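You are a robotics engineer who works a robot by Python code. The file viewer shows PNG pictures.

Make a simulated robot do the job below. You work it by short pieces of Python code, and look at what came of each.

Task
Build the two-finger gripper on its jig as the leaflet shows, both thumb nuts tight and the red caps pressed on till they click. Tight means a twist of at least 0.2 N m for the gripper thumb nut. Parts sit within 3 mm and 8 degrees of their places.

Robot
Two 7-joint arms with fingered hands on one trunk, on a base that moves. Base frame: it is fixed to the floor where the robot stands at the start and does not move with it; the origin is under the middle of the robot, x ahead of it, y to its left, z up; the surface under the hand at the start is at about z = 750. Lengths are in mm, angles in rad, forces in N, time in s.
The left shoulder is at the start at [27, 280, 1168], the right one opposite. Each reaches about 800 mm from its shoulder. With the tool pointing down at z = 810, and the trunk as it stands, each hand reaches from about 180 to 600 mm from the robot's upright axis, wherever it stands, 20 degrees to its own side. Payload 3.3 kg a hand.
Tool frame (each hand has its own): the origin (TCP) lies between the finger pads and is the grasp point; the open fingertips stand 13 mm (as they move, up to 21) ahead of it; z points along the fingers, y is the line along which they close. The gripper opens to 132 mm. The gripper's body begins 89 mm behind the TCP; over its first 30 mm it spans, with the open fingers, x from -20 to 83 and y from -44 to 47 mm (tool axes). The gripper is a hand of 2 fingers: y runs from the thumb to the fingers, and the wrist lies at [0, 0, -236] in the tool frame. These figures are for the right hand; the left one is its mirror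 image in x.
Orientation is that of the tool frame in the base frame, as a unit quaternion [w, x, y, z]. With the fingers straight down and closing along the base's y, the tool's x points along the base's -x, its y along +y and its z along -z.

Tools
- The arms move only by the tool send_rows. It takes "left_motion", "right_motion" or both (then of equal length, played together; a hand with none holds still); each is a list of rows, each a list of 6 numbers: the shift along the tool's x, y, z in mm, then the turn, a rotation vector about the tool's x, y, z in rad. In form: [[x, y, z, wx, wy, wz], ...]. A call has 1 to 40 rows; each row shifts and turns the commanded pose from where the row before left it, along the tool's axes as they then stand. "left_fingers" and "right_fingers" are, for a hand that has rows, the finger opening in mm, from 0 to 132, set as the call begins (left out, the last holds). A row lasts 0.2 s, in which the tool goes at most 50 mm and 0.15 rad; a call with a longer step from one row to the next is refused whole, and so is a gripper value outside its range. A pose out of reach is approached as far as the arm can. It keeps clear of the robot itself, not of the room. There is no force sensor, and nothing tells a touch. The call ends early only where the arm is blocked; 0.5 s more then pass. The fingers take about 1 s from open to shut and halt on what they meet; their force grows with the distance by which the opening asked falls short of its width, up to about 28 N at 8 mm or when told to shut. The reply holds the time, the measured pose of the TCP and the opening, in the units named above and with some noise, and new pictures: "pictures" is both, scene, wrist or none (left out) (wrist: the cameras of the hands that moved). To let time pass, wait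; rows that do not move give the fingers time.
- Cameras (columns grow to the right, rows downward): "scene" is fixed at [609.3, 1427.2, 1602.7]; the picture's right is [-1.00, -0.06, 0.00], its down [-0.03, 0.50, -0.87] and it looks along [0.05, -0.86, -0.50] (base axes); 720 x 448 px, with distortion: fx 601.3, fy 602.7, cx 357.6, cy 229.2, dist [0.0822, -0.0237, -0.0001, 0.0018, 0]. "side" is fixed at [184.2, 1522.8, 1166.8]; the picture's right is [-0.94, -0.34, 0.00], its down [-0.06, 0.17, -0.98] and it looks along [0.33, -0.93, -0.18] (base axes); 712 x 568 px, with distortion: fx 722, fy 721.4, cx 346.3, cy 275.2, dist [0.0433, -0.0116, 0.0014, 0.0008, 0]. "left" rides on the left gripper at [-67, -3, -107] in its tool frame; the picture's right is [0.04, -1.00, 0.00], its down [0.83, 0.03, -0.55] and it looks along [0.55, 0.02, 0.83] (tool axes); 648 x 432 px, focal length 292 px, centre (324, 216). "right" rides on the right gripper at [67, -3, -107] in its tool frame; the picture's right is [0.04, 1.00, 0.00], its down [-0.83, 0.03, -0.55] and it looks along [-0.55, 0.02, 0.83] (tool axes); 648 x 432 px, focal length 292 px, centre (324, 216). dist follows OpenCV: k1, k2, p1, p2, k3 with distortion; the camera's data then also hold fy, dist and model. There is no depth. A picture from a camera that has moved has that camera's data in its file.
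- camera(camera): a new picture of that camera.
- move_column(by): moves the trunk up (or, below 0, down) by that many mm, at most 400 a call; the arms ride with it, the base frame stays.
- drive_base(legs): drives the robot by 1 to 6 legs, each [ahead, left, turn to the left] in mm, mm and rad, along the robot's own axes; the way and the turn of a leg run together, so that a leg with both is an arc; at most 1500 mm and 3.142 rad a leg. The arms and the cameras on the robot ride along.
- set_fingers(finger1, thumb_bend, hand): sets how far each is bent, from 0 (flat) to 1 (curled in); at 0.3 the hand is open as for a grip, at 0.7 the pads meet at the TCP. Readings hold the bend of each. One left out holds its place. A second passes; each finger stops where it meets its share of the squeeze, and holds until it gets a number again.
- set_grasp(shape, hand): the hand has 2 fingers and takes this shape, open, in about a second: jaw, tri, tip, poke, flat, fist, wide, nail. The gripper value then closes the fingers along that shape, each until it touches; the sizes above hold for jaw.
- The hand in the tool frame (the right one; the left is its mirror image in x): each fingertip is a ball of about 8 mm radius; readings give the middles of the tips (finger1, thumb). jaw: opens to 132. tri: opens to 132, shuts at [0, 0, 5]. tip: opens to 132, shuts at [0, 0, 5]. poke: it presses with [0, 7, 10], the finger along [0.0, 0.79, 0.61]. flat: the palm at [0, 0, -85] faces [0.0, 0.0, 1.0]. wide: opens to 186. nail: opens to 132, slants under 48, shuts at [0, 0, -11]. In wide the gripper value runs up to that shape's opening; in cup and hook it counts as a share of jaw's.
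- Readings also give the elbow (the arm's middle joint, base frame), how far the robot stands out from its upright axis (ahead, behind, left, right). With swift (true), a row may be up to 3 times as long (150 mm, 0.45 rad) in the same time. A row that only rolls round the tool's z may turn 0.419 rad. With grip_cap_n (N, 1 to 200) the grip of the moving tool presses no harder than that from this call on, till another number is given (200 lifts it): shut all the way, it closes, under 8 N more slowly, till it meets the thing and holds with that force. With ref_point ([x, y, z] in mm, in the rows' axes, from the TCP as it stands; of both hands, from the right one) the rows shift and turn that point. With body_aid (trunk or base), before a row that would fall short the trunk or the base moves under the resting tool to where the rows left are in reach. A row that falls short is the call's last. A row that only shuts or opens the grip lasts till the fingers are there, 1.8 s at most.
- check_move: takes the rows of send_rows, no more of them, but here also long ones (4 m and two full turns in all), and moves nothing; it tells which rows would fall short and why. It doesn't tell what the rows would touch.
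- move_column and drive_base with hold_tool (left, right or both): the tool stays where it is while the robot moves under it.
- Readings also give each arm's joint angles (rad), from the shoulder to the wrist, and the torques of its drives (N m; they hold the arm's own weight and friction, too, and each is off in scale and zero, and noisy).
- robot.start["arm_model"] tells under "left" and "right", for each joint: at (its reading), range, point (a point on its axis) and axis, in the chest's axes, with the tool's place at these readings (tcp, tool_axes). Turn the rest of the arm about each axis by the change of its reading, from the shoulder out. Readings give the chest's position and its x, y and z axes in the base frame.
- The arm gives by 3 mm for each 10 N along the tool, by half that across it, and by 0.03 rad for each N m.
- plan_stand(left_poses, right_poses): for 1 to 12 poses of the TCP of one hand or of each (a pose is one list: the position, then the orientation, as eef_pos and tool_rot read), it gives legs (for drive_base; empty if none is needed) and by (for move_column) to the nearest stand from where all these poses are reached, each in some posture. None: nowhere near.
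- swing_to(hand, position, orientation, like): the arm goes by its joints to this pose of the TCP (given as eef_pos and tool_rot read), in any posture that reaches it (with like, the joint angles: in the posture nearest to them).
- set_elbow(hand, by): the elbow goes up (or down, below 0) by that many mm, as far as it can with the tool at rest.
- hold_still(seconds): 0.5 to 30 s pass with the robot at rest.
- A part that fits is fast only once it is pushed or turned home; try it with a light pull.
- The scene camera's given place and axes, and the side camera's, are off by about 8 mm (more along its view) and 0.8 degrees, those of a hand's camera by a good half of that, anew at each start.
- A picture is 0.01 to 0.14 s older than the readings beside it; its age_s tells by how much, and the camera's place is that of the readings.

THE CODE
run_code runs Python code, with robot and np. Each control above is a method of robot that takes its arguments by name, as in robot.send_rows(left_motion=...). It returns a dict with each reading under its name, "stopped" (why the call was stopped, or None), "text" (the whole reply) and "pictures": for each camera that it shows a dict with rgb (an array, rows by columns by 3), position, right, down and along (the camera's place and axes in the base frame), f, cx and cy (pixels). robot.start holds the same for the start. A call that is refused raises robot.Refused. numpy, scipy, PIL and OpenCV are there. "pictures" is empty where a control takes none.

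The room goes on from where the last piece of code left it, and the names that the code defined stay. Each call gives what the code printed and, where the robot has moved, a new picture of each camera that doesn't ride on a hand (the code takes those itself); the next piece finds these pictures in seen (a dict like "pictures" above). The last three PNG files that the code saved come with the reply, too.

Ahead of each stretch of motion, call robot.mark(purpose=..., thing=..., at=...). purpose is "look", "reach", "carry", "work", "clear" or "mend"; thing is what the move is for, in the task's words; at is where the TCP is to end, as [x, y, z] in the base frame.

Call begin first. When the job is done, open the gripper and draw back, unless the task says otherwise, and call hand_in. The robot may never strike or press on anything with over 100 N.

Request:
begin()

```text
The code runs in /workdir/runs/start0.
time_s: 0.0
left_eef_pos: [388.5, 126.9, 1081.1]
left_tool_rot: [-0.001, 0.0, 1.0, 0.0]
left_opening: 132.0
left_shape: jaw
left_bend: [0.3, 0.3]
left_fingertips: [[-0.7, 74.3, 5.4], [-1.2, -75.2, 5.5]]
left_joint angles: [2.374, 0.12, -1.895, 1.466, -1.461, 0.777, -1.881]
left_joint torques: [11.52, 2.05, 3.65, -2.89, 0.04, -0.06, -0.07]
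left_elbow: [241.2, 287.9, 1364.8]
right_eef_pos: [384.1, -142.0, 1070.7]
right_tool_rot: [-0.001, 0.0, 1.0, 0.0]
right_opening: 132.0
right_shape: jaw
right_bend: [0.3, 0.3]
right_fingertips: [[-0.1, 74.4, 4.7], [0.0, -74.7, 5.1]]
right_joint angles: [2.346, 0.194, -1.862, 1.562, -1.461, 0.723, 1.3]
right_joint torques: [15.6, 0.28, 3.52, -2.79, 0.03, 0.02, 0.07]
right_elbow: [247.9, -308.8, 1358.4]
trunk travel left (down, up): [-450.0, 311.0]
robot x, y, heading: [5.2, 0.4, 0.001]
stands out: [481.0, 280.0, 354.0, 373.0]
chest position: [12.2, -1.0, 1167.4]
chest axes: [[0.9993, 0.0, -0.0372], [0.0, 1.0, 0.0001], [0.0372, -0.0001, 0.9993]]
at 0 s; pictures: scene, side
```

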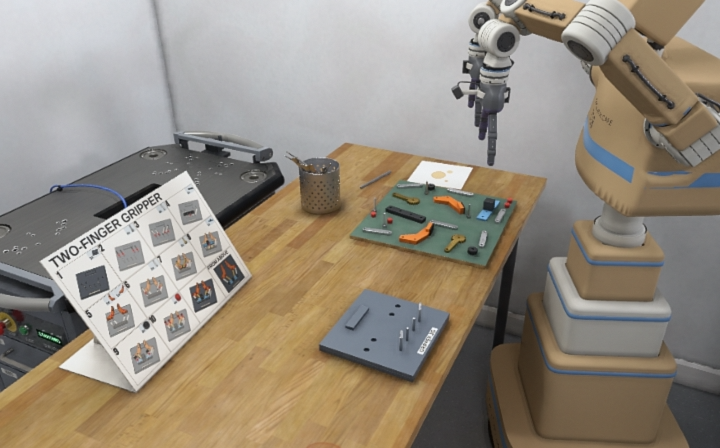

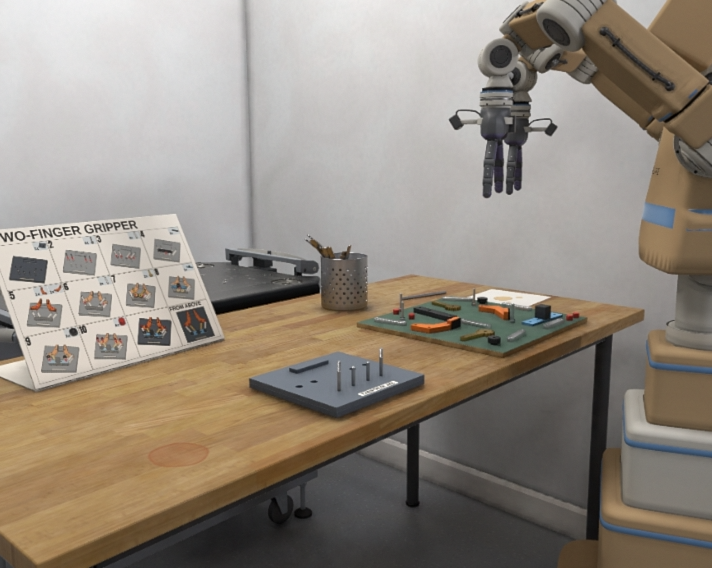

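```python
import numpy as np, cv2
from PIL import Image
print(robot.start.keys())
print(robot.start['arm_model'])
P={}
for c in ['scene','side','left','right']:
    r=robot.camera(camera=c)
    p=r['pictures'][c]
    P[c]=p
    print(c,{k:(v if k!='rgb' else v.shape) for k,v in p.items()})
    Image.fromarray(p['rgb']).save(f'{c}0.png')
print(r['text'])
import os; print(os.getcwd(), os.listdir('.'))
```

```text
dict_keys(['stopped', 'text', 'time_s', 'left_eef_pos', 'left_tool_rot', 'left_opening', 'left_shape', 'left_bend', 'left_fingertips', 'left_joint angles', 'left_joint torques', 'left_elbow', 'right_eef_pos', 'right_tool_rot', 'right_opening', 'right_shape', 'right_bend', 'right_fingertips', 'right_joint angles', 'right_joint torques', 'right_elbow', 'trunk travel left (down, up)', 'robot x, y, heading', 'stands out', 'chest position', 'chest axes', 'pictures', 'arm_model'])
{'left': {'at': [2.37347, 0.12025, -1.89613, 1.46538, -1.46136, 0.77632, -1.88199], 'range': [[-1.15192, 2.96706], [-0.40143, 2.56563], [-2.56563, 2.56563], [0.03491, 2.51327], [-1.46608, 1.46608], [-2.00713, 2.00713], [-3.00197, 3.00197]], 'point': [[15.4, 214.3, 0.8], [15.4, 280.4, 0.8], [75.5, 290.8, 63.4], [224.3, 288.7, 205.6], [317.9, 112.1, 213.7], [367.1, 127.3, 165.2], [369.3, 127.3, 110.2]], 'axis': [[0.0, -1.0, 0.0001], [-0.7219, 0.0001, 0.692], [-0.687, -0.12, -0.7167], [0.6575, 0.3172, -0.6834], [-0.6506, -0.2184, -0.7273], [-0.3059, 0.952, -0.0122], [-0.0401, -0.0001, 0.9992]], 'slides': [False, False, False, False, False, False, False], 'tcp': [376.6, 127.3, -71.0], 'tool_axes': [[-0.9992, 0.0, -0.0401], [0.0, 1.0, 0.0001], [0.0401, 0.0001, -0.9992]]}, 'right': {'at': [2.34572, 0.19338, -1.86209, 1.56259, -1.46102, 0.72274, 1.30044], 'range': [[-1.15192, 2.96706], [-0.40143, 2.56563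], [-2.56563, 2.56563], [0.03491, 2.51327], [-1.46608, 1.46608], [-2.00713, 2.00713], [-3.00197, 3.00197]], 'point': [[15.4, -214.0, 0.9], [15.4, -280.1, 0.9], [76.5, -296.9, 61.1], [228.3, -309.4, 199.5], [315.0, -129.2, 205.2], [362.2, -141.8, 154.0], [364.4, -141.8, 99.1]], 'axis': [[0.0, -1.0, 0.0001], [0.7024, -0.0001, -0.7118], [0.6985, -0.1921, 0.6893], [-0.6336, 0.2819, 0.7205], [0.6957, -0.1998, 0.6899], [0.267, 0.9636, 0.0098], [0.04, -0.001, -0.9992]], 'slides': [False, False, False, False, False, False, False], 'tcp': [371.6, -142.0, -82.1], 'tool_axes': [[-0.9992, 0.0001, -0.04], [0.0002, 1.0, -0.001], [0.04, -0.001, -0.9992]]}}
scene {'position': array([ 609.3, 1427.2, 1602.7]), 'right': array([-0.9984, -0.0557,  0.    ]), 'down': array([-0.0278,  0.4988, -0.8663]), 'along': array([ 0.0482, -0.8649, -0.4995]), 'f': 601.3, 'cx': 357.6, 'cy': 229.2, 'fy': 602.7, 'dist': array([ 0.0822, -0.0237, -0.0001,  0.0018,  0.    ]), 'model': 'radial', 'age_s': 0.016, 'rgb': (448, 720, 3)}
side {'position': array([ 184.2, 1522.8, 1166.8]), 'right': array([-0.9415, -0.3371,  0.    ]), 'down': array([-0.062 ,  0.1733, -0.9829]), 'along': array([ 0.3314, -0.9254, -0.1841]), 'f': 722.0, 'cx': 346.3, 'cy': 275.2, 'fy': 721.4, 'dist': array([ 0.0433, -0.0116,  0.0014,  0.0008,  0.    ]), 'model': 'radial', 'age_s': 0.038, 'rgb': (568, 712, 3)}
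left {'position': array([ 454.9,  124.7, 1187.4]), 'right': array([-4.020e-02, -9.992e-01,  9.000e-04]), 'down': array([-0.8316,  0.034 ,  0.5544]), 'along': array([-0.5539,  0.0216, -0.8322]), 'f': 292.5, 'cx': 324.0, 'cy': 216.0, 'age_s': 0.032, 'rgb': (432, 648, 3)}
right {'position': array([ 318.5, -145.3, 1176.6]), 'right': array([-0.0423,  0.9991,  0.001 ]), 'down': array([0.8328, 0.0347, 0.5526]), 'along': array([ 0.552 ,  0.0241, -0.8335]), 'f': 292.5, 'cx': 324.0, 'cy': 216.0, 'age_s': 0.026, 'rgb': (432, 648, 3)}
taken
/workdir/runs/start0 ['now.json', '.link', 'left0.png', '.new', '.mark', 'side0.png', '.shown', 'right0.png', 'scene0.png', 'printed.txt', 'pics']
at 0 s; pictures: side0.png, left0.png, right0.png
```

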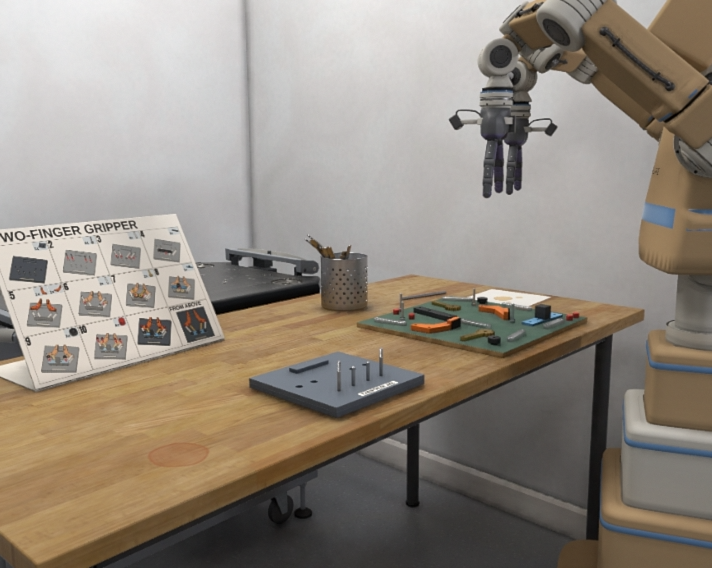

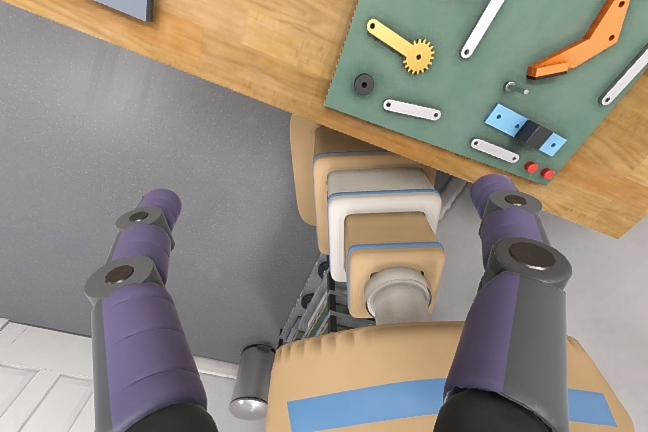

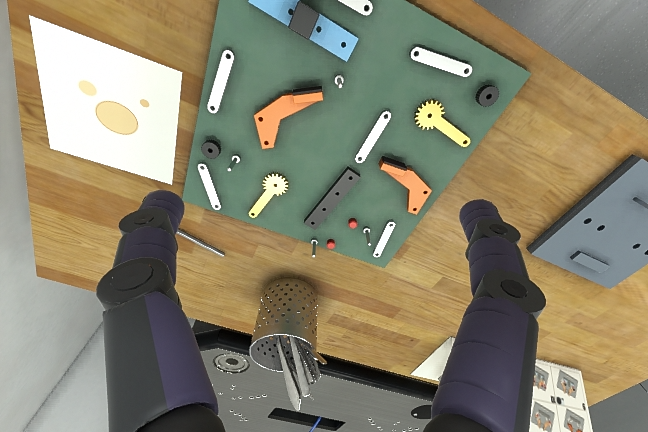

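```python
def avg(c,n=8):
    ims=[]
    for i in range(n):
        p=robot.camera(camera=c)['pictures'][c]
        ims.append(p['rgb'].astype(np.float32))
    q=dict(p); q['rgb']=np.clip(np.mean(ims,0)+.5,0,255).astype(np.uint8)
    return q
def crop(img,x0,y0,x1,y1,s,name):
    a=img[y0:y1,x0:x1]
    a=cv2.resize(a,None,fx=s,fy=s,interpolation=cv2.INTER_CUBIC)
    Image.fromarray(a).save(name)
for c in P: P[c]=avg(c)
crop(P['scene']['rgb'],30,160,260,400,5,'a.png')
crop(P['side']['rgb'],0,205,235,400,5,'b.png')
crop(P['right']['rgb'],170,0,540,280,3.5,'c.png')
```

```text
at 0 s; pictures: a.png, b.png, c.png
```

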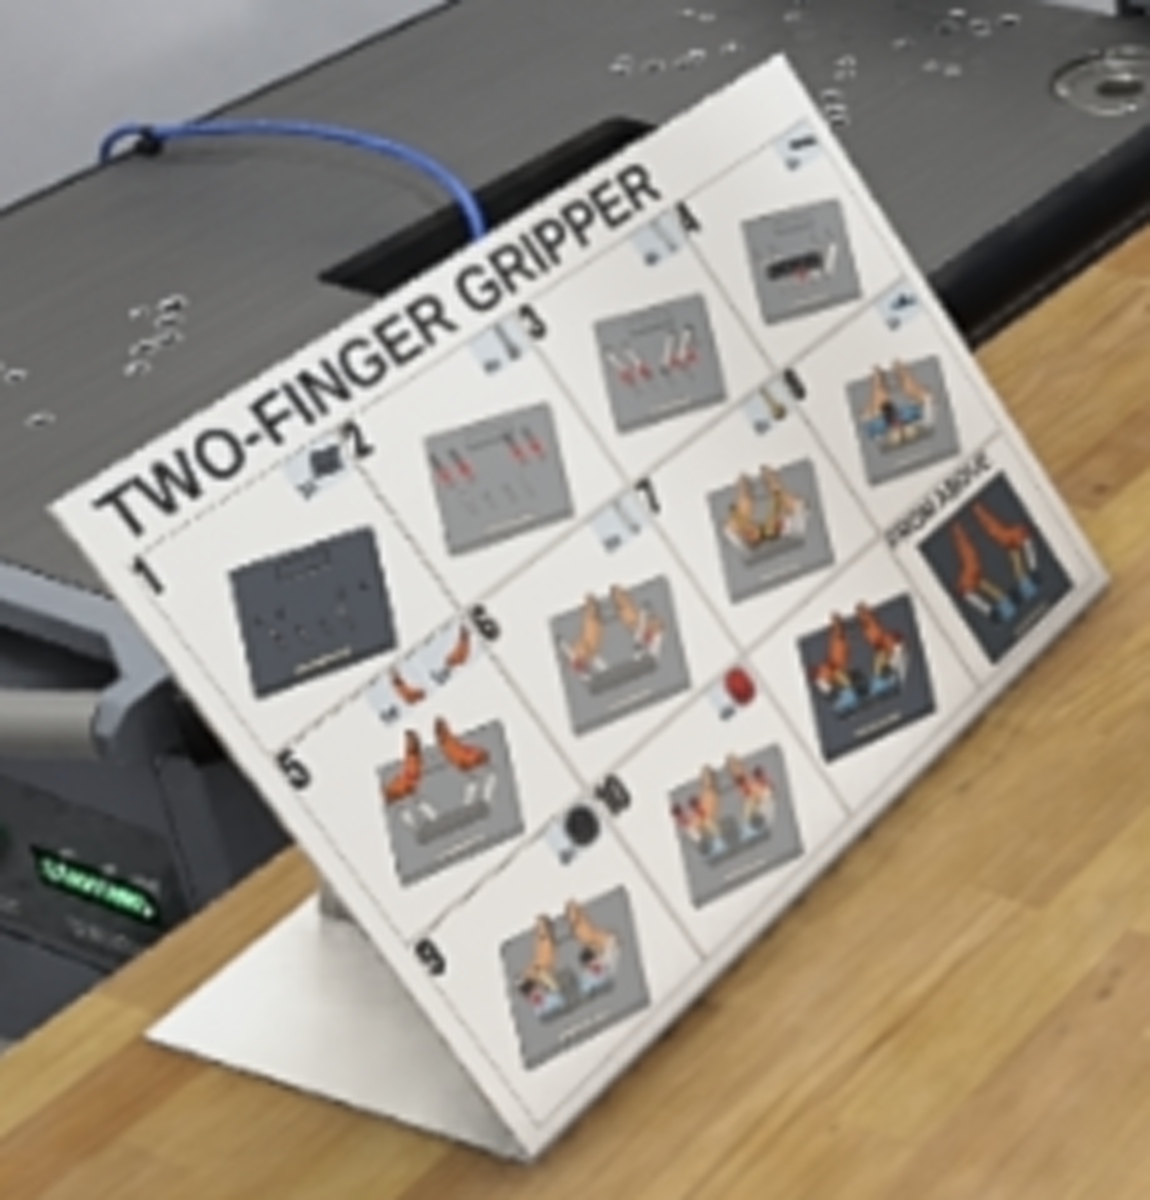

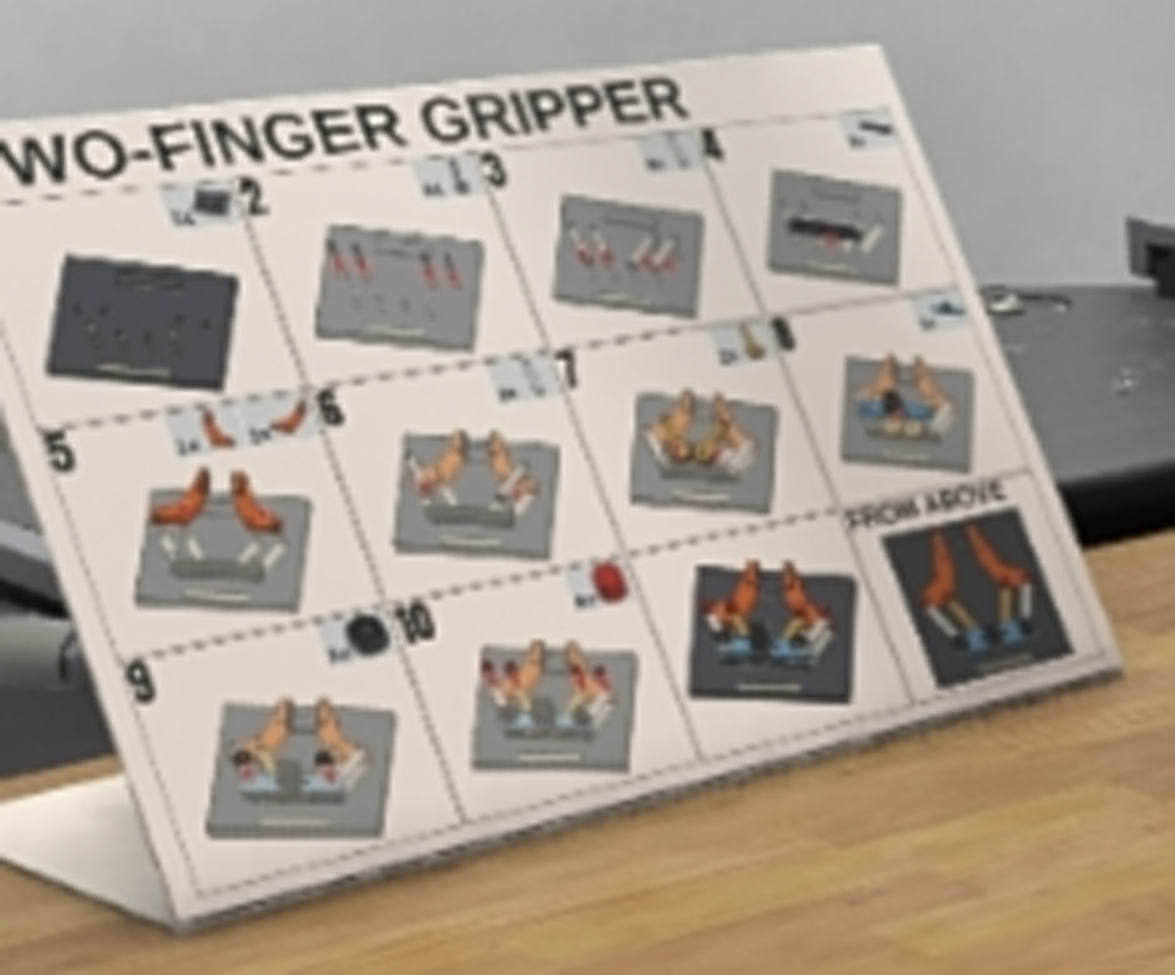

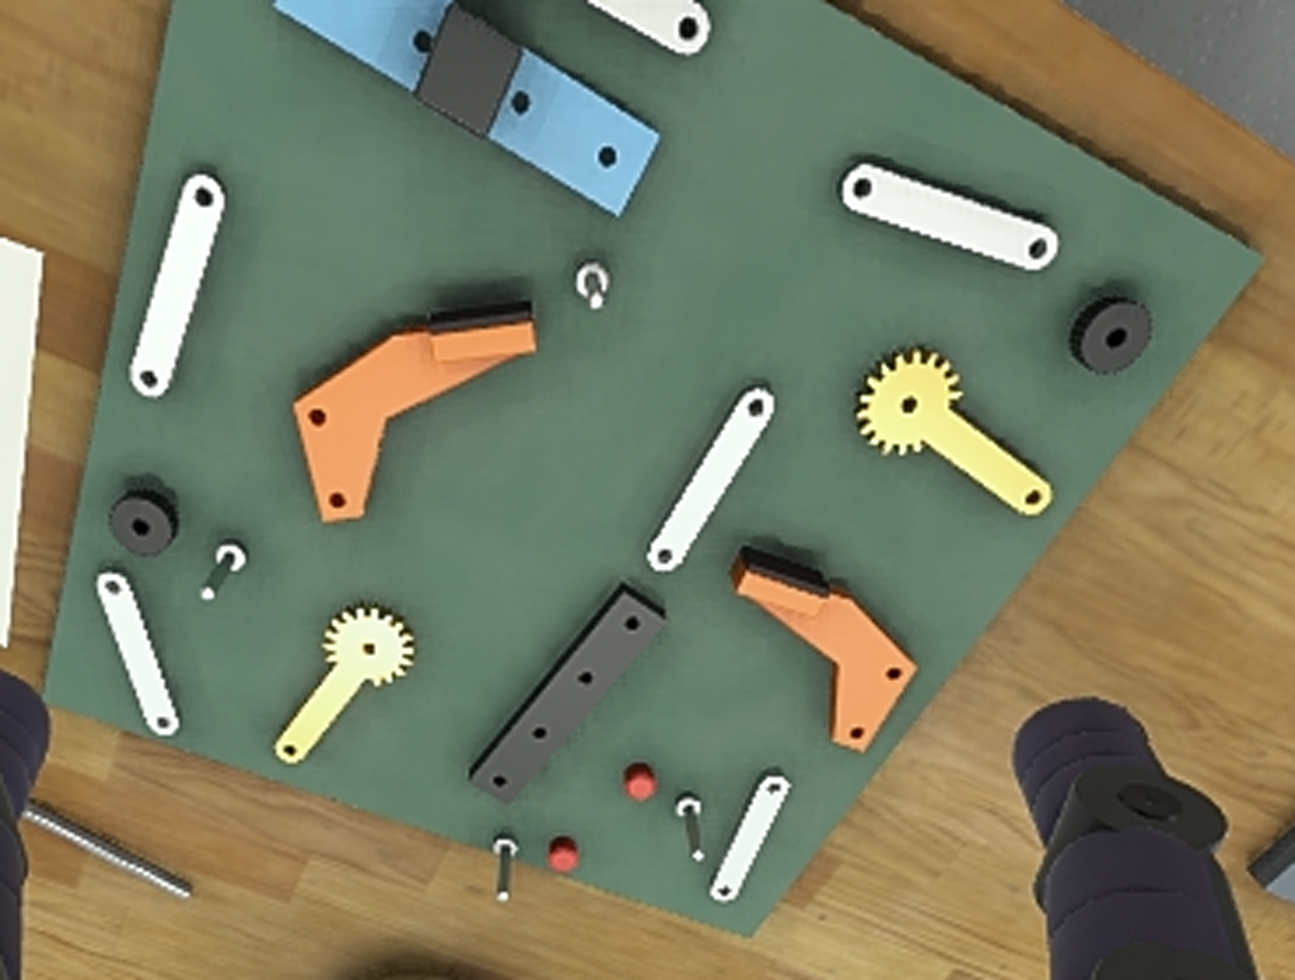

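```python
from scipy.spatial.transform import Rotation as Rot
def K(p):
    return np.array([[p['f'],0,p['cx']],[0,p.get('fy',p['f']),p['cy']],[0,0,1.]])
def Rc(p): return np.array([p['right'],p['down'],p['along']]).T
def ray(p,uv):
    uv=np.atleast_2d(np.array(uv,float))
    d=p.get('dist',None)
    n=cv2.undistortPoints(uv.reshape(-1,1,2),K(p),d if d is not None else np.zeros(5)).reshape(-1,2)
    v=np.c_[n,np.ones(len(n))]@Rc(p).T
    return v/np.linalg.norm(v,axis=1,keepdims=True)
def onz(p,uv,z):
    v=ray(p,uv); t=(z-p['position'][2])/v[:,2]
    return p['position']+v*t[:,None]
def proj(p,X):
    X=np.atleast_2d(np.array(X,float))
    c=(X-p['position'])@Rc(p)
    d=p.get('dist',None)
    uv,_=cv2.projectPoints(c.reshape(-1,1,3),np.zeros(3),np.zeros(3),K(p),d if d is not None else np.zeros(5))
    return uv.reshape(-1,2)
def tri(obs):
    A=np.zeros((3,3));b=np.zeros(3)
    for p,uv in obs:
        v=ray(p,uv)[0];M=np.eye(3)-np.outer(v,v);A+=M;b+=M@p['position']
    X=np.linalg.solve(A,b)
    return X,[np.round(proj(p,X)[0]-uv,1) for p,uv in obs]
def ortho(p,z,x0,x1,y0,y1,s):
    # top view: up = +x, left=+y
    xs=np.arange(x1,x0,-1/s); ys=np.arange(y1,y0,-1/s)
    Y,X=np.meshgrid(ys,xs)
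    W=np.c_[X.ravel(),Y.ravel(),np.full(X.size,z)]
    c=(W-p['position'])@Rc(p)
    xn=c[:,0]/c[:,2]; yn=c[:,1]/c[:,2]
    d=p.get('dist',None)
    if d is not None:
        r2=xn**2+yn**2; k=1+d[0]*r2+d[1]*r2**2
        xn,yn=xn*k+2*d[2]*xn*yn+d[3]*(r2+2*xn**2), yn*k+d[2]*(r2+2*yn**2)+2*d[3]*xn*yn
    u=(p['f']*xn+p['cx']); v=(p.get('fy',p['f'])*yn+p['cy'])
    u[c[:,2]<=0]=-100
    return cv2.remap(p['rgb'],u.reshape(X.shape).astype(np.float32),v.reshape(X.shape).astype(np.float32),cv2.INTER_CUBIC)
np.set_printoptions(precision=2,suppress=True,linewidth=150)
ims=[ortho(P[c],750,100,1000,-400,900,0.7) for c in ['scene','side','left','right']]
Image.fromarray(np.vstack([np.hstack(ims[:2]),np.hstack(ims[2:])])).save('a.png')
crop(P['scene']['rgb'],300,165,540,395,5,'b.png')
crop(P['side']['rgb'],235,265,600,430,4,'c.png')
```

```text
at 0 s; pictures: a.png, b.png, c.png
```

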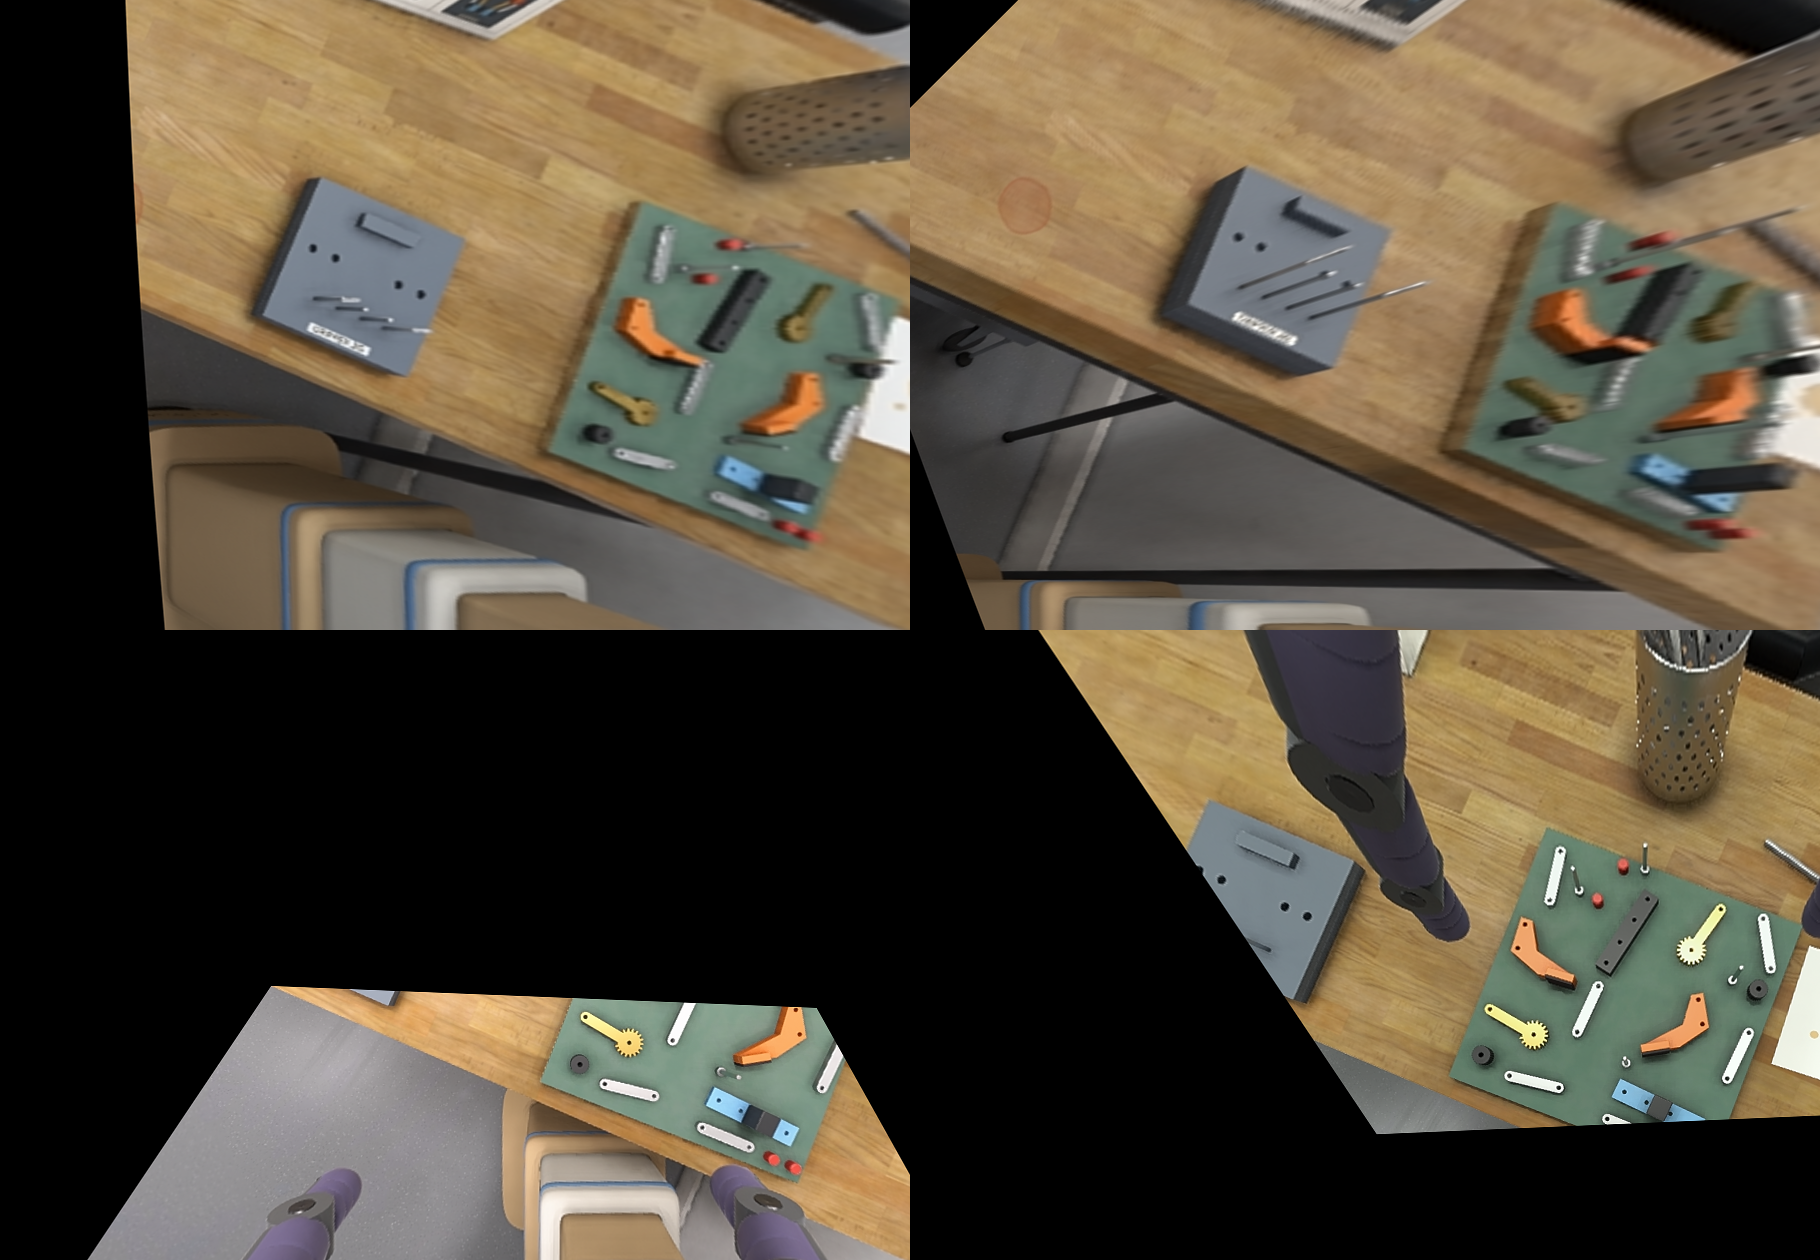

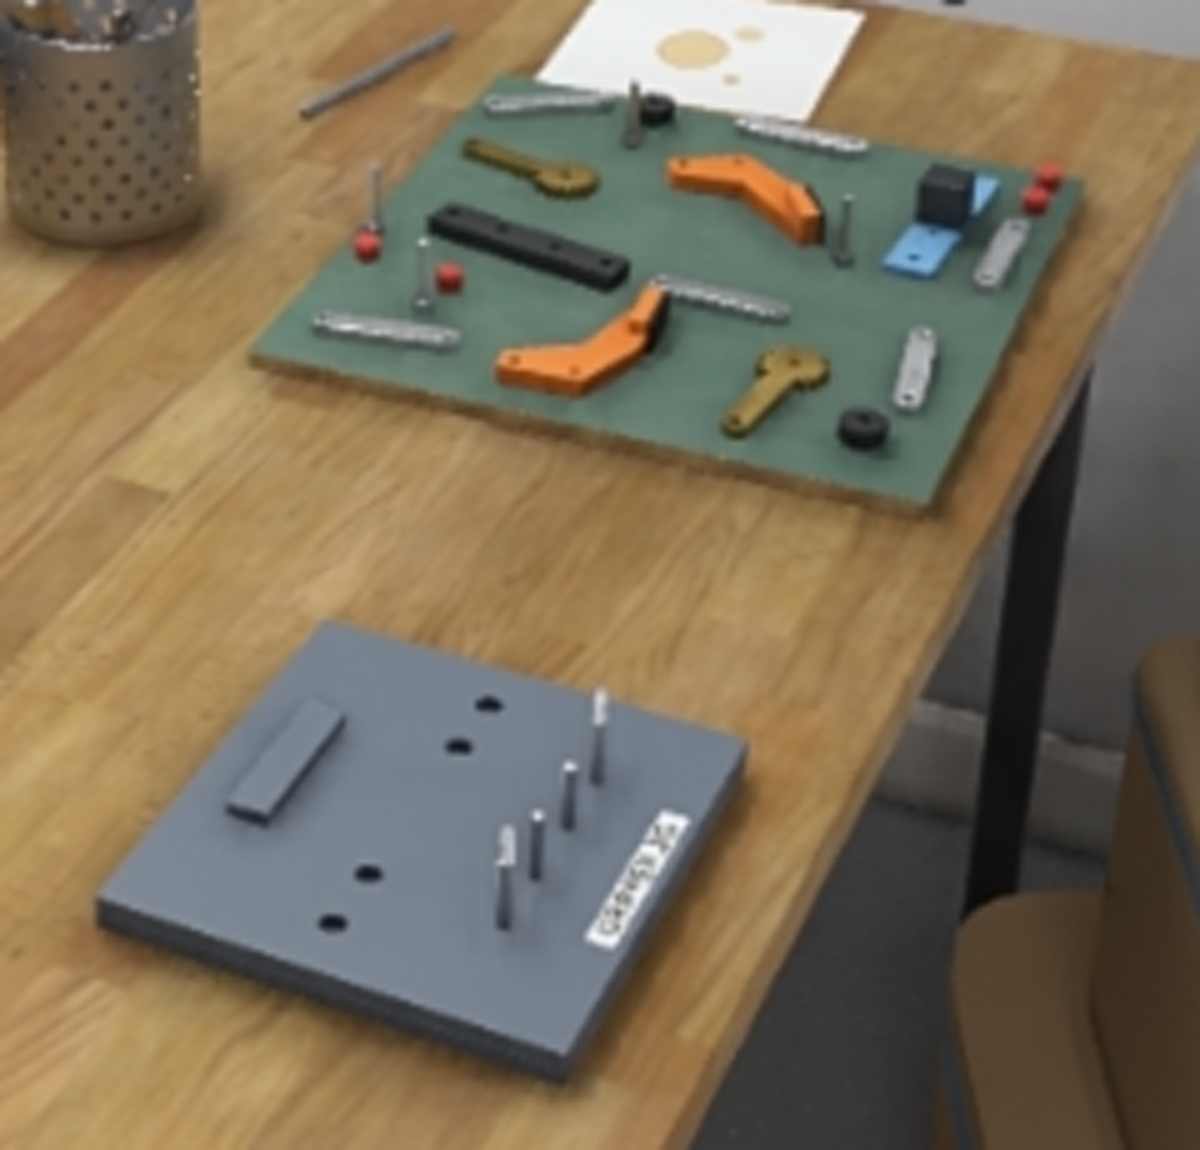

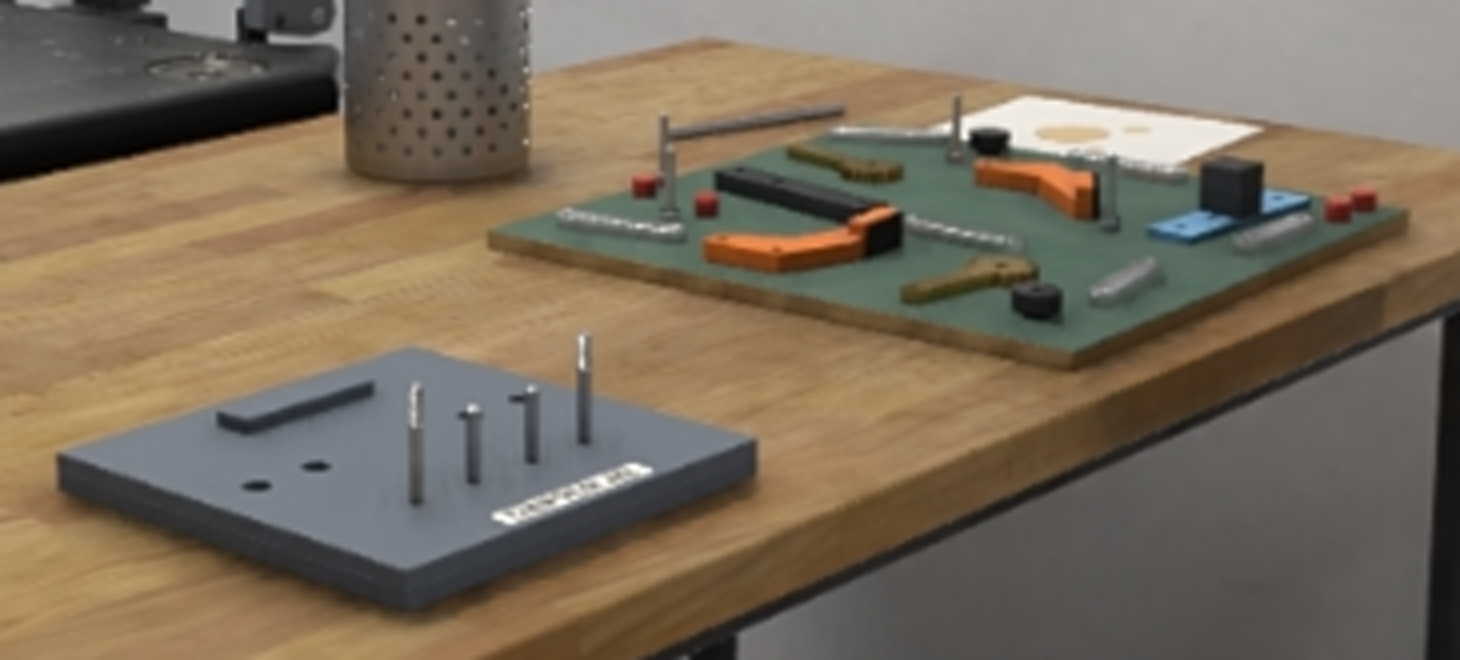

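```python
import time
t=time.time()
L=[]
for i in range(6):
    r=robot.camera(camera='right'); p=r['pictures']['right']
    print(p['position'],p['right'].round(4).tolist(),p['along'].round(4).tolist(),p['age_s'])
print(r.keys(), time.time()-t)
print([m for m in dir(robot) if not m.startswith('_')])
q=[0,0,1,0]
for poses in ([[610,390,800]+q],[[610,390,800]+q,[600,-30,770]+q],[[610,390,800]+q,[540,-330,770]+q]):
  for h in ['left','right']:
    r=robot.plan_stand(**{h+'_poses':poses}); print(h,r['text'])
```

```text
[ 318.5 -145.3 1176.6] [-0.0423, 0.9991, 0.001] [0.552, 0.0241, -0.8335] 0.026
[ 318.5 -145.3 1176.6] [-0.0423, 0.9991, 0.001] [0.552, 0.0241, -0.8335] 0.026
[ 318.5 -145.3 1176.6] [-0.0423, 0.9991, 0.001] [0.552, 0.0241, -0.8335] 0.026
[ 318.5 -145.3 1176.6] [-0.0423, 0.9991, 0.001] [0.552, 0.0241, -0.8335] 0.026
[ 318.5 -145.3 1176.6] [-0.0423, 0.9991, 0.001] [0.552, 0.0241, -0.8335] 0.026
[ 318.5 -145.3 1176.6] [-0.0423, 0.9991, 0.001] [0.552, 0.0241, -0.8335] 0.026
dict_keys(['stopped', 'text', 'taken', 'pictures']) 2.0984768867492676
['Refused', 'start']
left legs: [[150.0, 75.0, 0.0]]
by: 0.0
right legs: [[225.0, 450.0, 0.0]]
by: 0.0
left legs: [[75.0, 0.0, 0.0], [0.0, 0.0, -0.524]]
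by: -100.0
right legs: [[225.0, 450.0, 0.0]]
by: 0.0
left legs: [[75.0, -75.0, 0.0], [0.0, 0.0, -1.047]]
by: -100.0
right legs: [[225.0, 300.0, 0.0], [0.0, 0.0, 0.262]]
by: -100.0
at 0 s; pictures: scene, side
```

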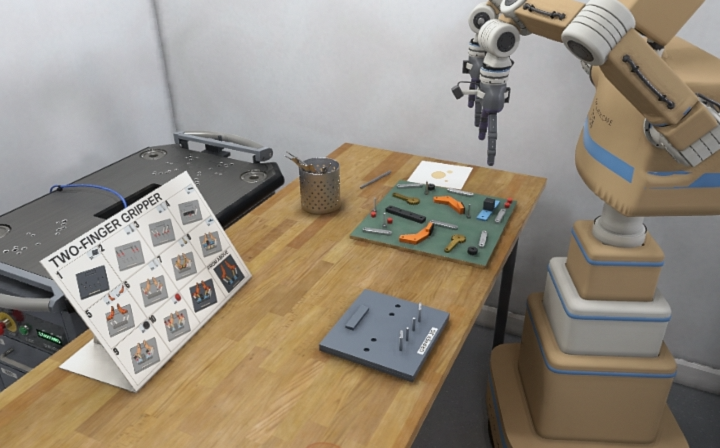

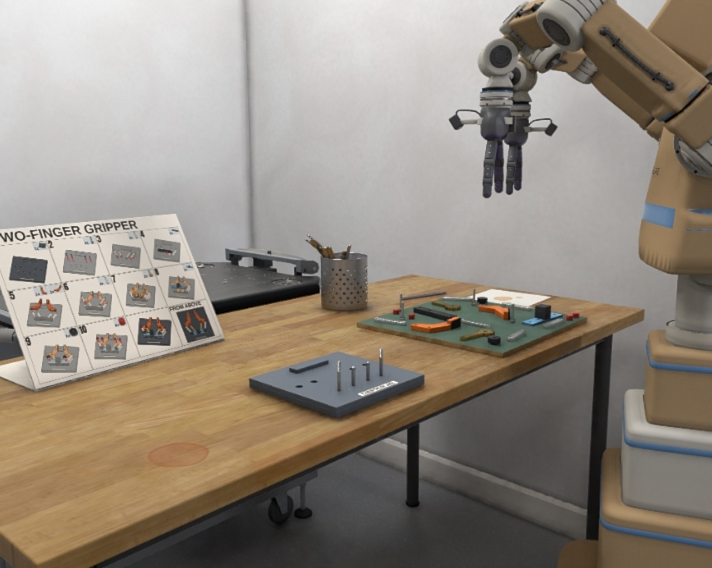

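```python
S,D,Lc,Rr=P['scene'],P['side'],P['left'],P['right']
def sb(x,y): return np.array([300+(x+.5)/5-.5,165+(y+.5)/5-.5])
def sd(x,y): return np.array([235+(x+.5)/4-.5,265+(y+.5)/4-.5])
def rc(x,y): return np.array([170+(x+.5)/3.5-.5,(y+.5)/3.5-.5])
print('mat c1',tri([(S,sb(252,353)),(D,sd(489,232)),(Rr,rc(752,937))]))
print('mat c2',tri([(S,sb(930,503)),(D,sd(1073,351)),(Rr,rc(1263,257)),(Lc,np.array([324.,105]))]))
print('mat c3',tri([(S,sb(1083,181)),(D,sd(1408,209)),(Lc,np.array([548.,184]))]))
print('mat c4',tri([(S,sb(500,77)),(Rr,rc(44,703))]))
for n,a,b in [('j1',(98,903),(57,455)),('j2',(568,1057),(412,572)),('j3',(747,742),(756,440)),('j4',(329,620),(413,346)),('h1',(332,922),(256,485)),('h2',(368,873),(315,465)),('p1b',(504,928),(416,503)),('p1t',(507,827),(416,383)),('p2t',(538,811),(474,404)),('p4t',(600,690),(584,334))]:
    print(n,tri([(S,sb(*a)),(D,sd(*b))]))
print('table corner',tri([(S,np.array([547,177.])),(D,np.array([644,308.])),(Lc,np.array([618,238.]))]))
print('leaflet', tri([(S,np.array([136,391.])),(D,np.array([36,390.]))]),tri([(S,np.array([251.5,276.])),(D,np.array([224,338.]))]),tri([(S,np.array([186,170.5])),(D,np.array([176,213.5]))]))
crop(S['rgb'],470,0,720,448,2.5,'a.png'); crop(D['rgb'],440,0,712,568,2,'b.png')
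crop(Lc['rgb'],310,0,648,240,3.5,'c.png')
```

```text
mat c1 (array([710.16, -10.06, 753.54]), [array([ 0.2, -0.3]), array([-1.3, -0.7]), array([-0.1, -1.7])])
mat c2 (array([358.  , 127.32, 756.34]), [array([-0.7,  0.2]), array([-0.6, -0.5]), array([ 2.3, -3.7]), array([ 0.6, -1.3])])
mat c3 (array([ 214.75, -240.15,  753.94]), [array([1. , 0.3]), array([-1.3, -0. ]), array([1. , 0.1])])
mat c4 (array([ 572.9 , -368.42,  757.42]), [array([-0.4, -0.4]), array([ 0.4, -1.1])])
j1 (array([743.04, 460.89, 763.39]), [array([ 0.3, -0.3]), array([-0.5,  0.3])])
j2 (array([549.76, 542.18, 765.15]), [array([ 0.2, -0.1]), array([-0.2,  0.1])])
j3 (array([464.88, 337.96, 763.5 ]), [array([-0. ,  0.1]), array([ 0.1, -0.1])])
j4 (array([655.89, 254.73, 763.11]), [array([ 0.1, -0.1]), array([-0.1,  0.1])])
h1 (array([645.34, 470.03, 764.95]), [array([0., 0.]), array([-0.,  0.])])
h2 (array([631.51, 439.02, 765.25]), [array([-0.,  0.]), array([ 0., -0.])])
p1b (array([574.38, 470.43, 765.77]), [array([ 0., -0.]), array([-0.1,  0. ])])
p1t (array([575.06, 467.48, 815.79]), [array([-0.1,  0.1]), array([ 0.1, -0.1])])
p2t (array([561.3 , 435.58, 798.78]), [array([-0.1,  0.1]), array([ 0.1, -0.1])])
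p4t (array([533.93, 370.16, 813.4 ]), [array([-0.,  0.]), array([ 0., -0.])])
table corner (array([  82.79, -431.01,  744.44]), [array([0.7, 1.1]), array([-1.4, -0.1]), array([2.2, 1.4])])
leaflet (array([1084.23,  586.28,  744.7 ]), [array([ 0.7, -0.7]), array([-1.1,  0.6])]) (array([944.73, 188.17, 744.23]), [array([ 0.5, -0.5]), array([-0.7,  0.4])]) (array([1090.73,  128.94, 1003.23]), [array([ 0.8, -0.7]), array([-0.9,  0.6])])
at 0 s; pictures: a.png, b.png, c.png
```

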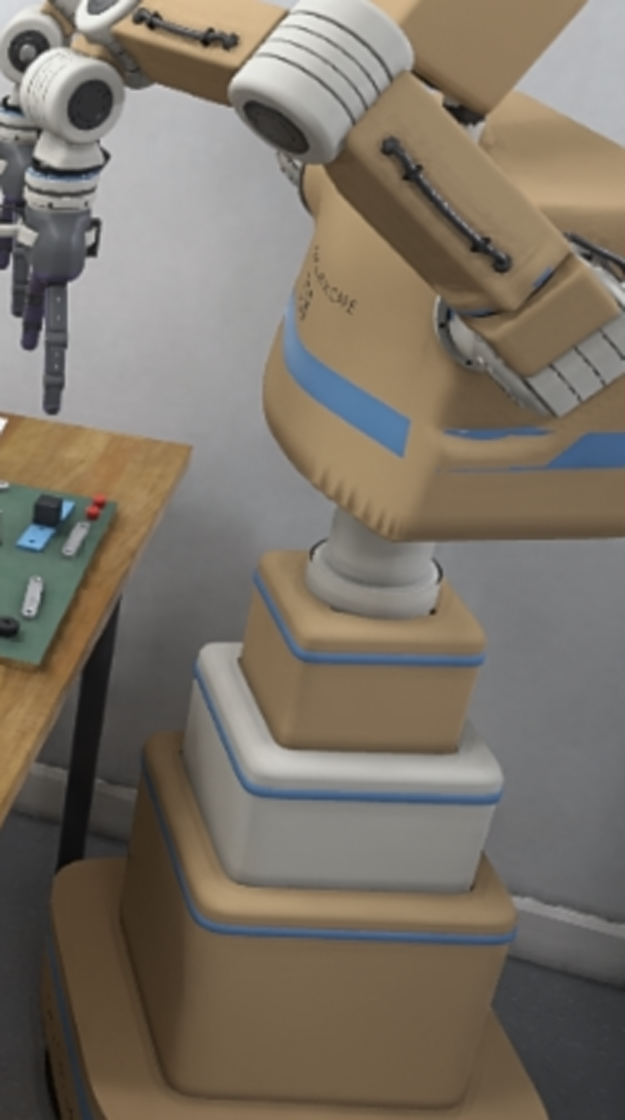

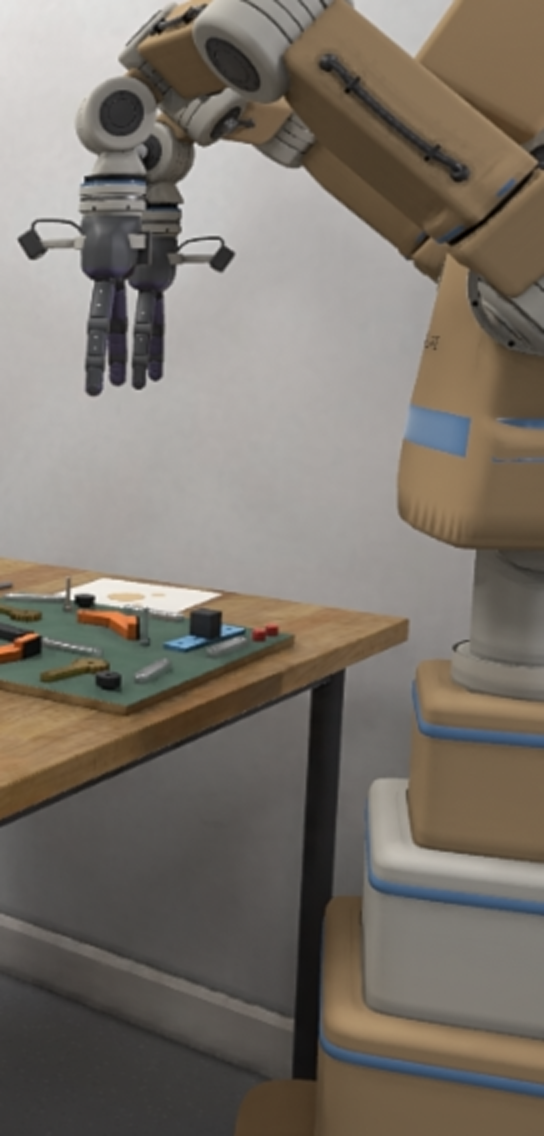

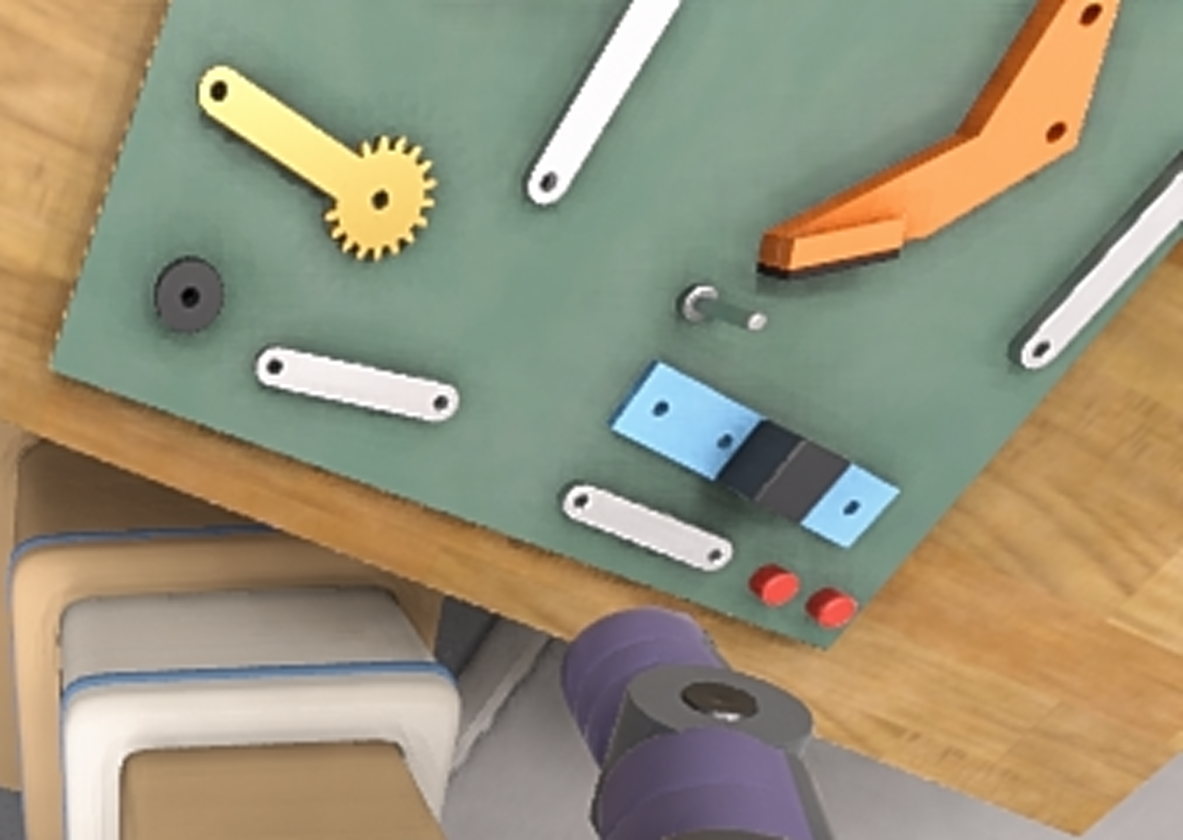

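```python
A=np.array([1084.23,586.28,744.7]);B=np.array([944.73,188.17,744.23]);C=np.array([1090.73,128.94,1003.23])
def rect(p,s=4):
    w=np.linalg.norm(B-A);h=np.linalg.norm(C-B)
    a,b=np.meshgrid(np.arange(-5,w+5,1/s)/w,np.arange(h+5,-5,-1/s)/h)
    W=A+a[...,None]*(B-A)+b[...,None]*(C-B)
    uv=proj(p,W.reshape(-1,3)).reshape(a.shape+(2,)).astype(np.float32)
    im=cv2.remap(p['rgb'],uv[...,0],uv[...,1],cv2.INTER_LANCZOS4)
    return im
a=rect(S);b=rect(D)
Image.fromarray(a).save('a.png');Image.fromarray(b).save('b.png')
r1=robot.camera(camera='scene')['pictures']['scene']['rgb'];r2=robot.camera(camera='scene')['pictures']['scene']['rgb']
print(np.abs(r1.astype(int)-r2).mean())
```

```text
0.7990730406746032
at 0 s; pictures: a.png, b.png
```

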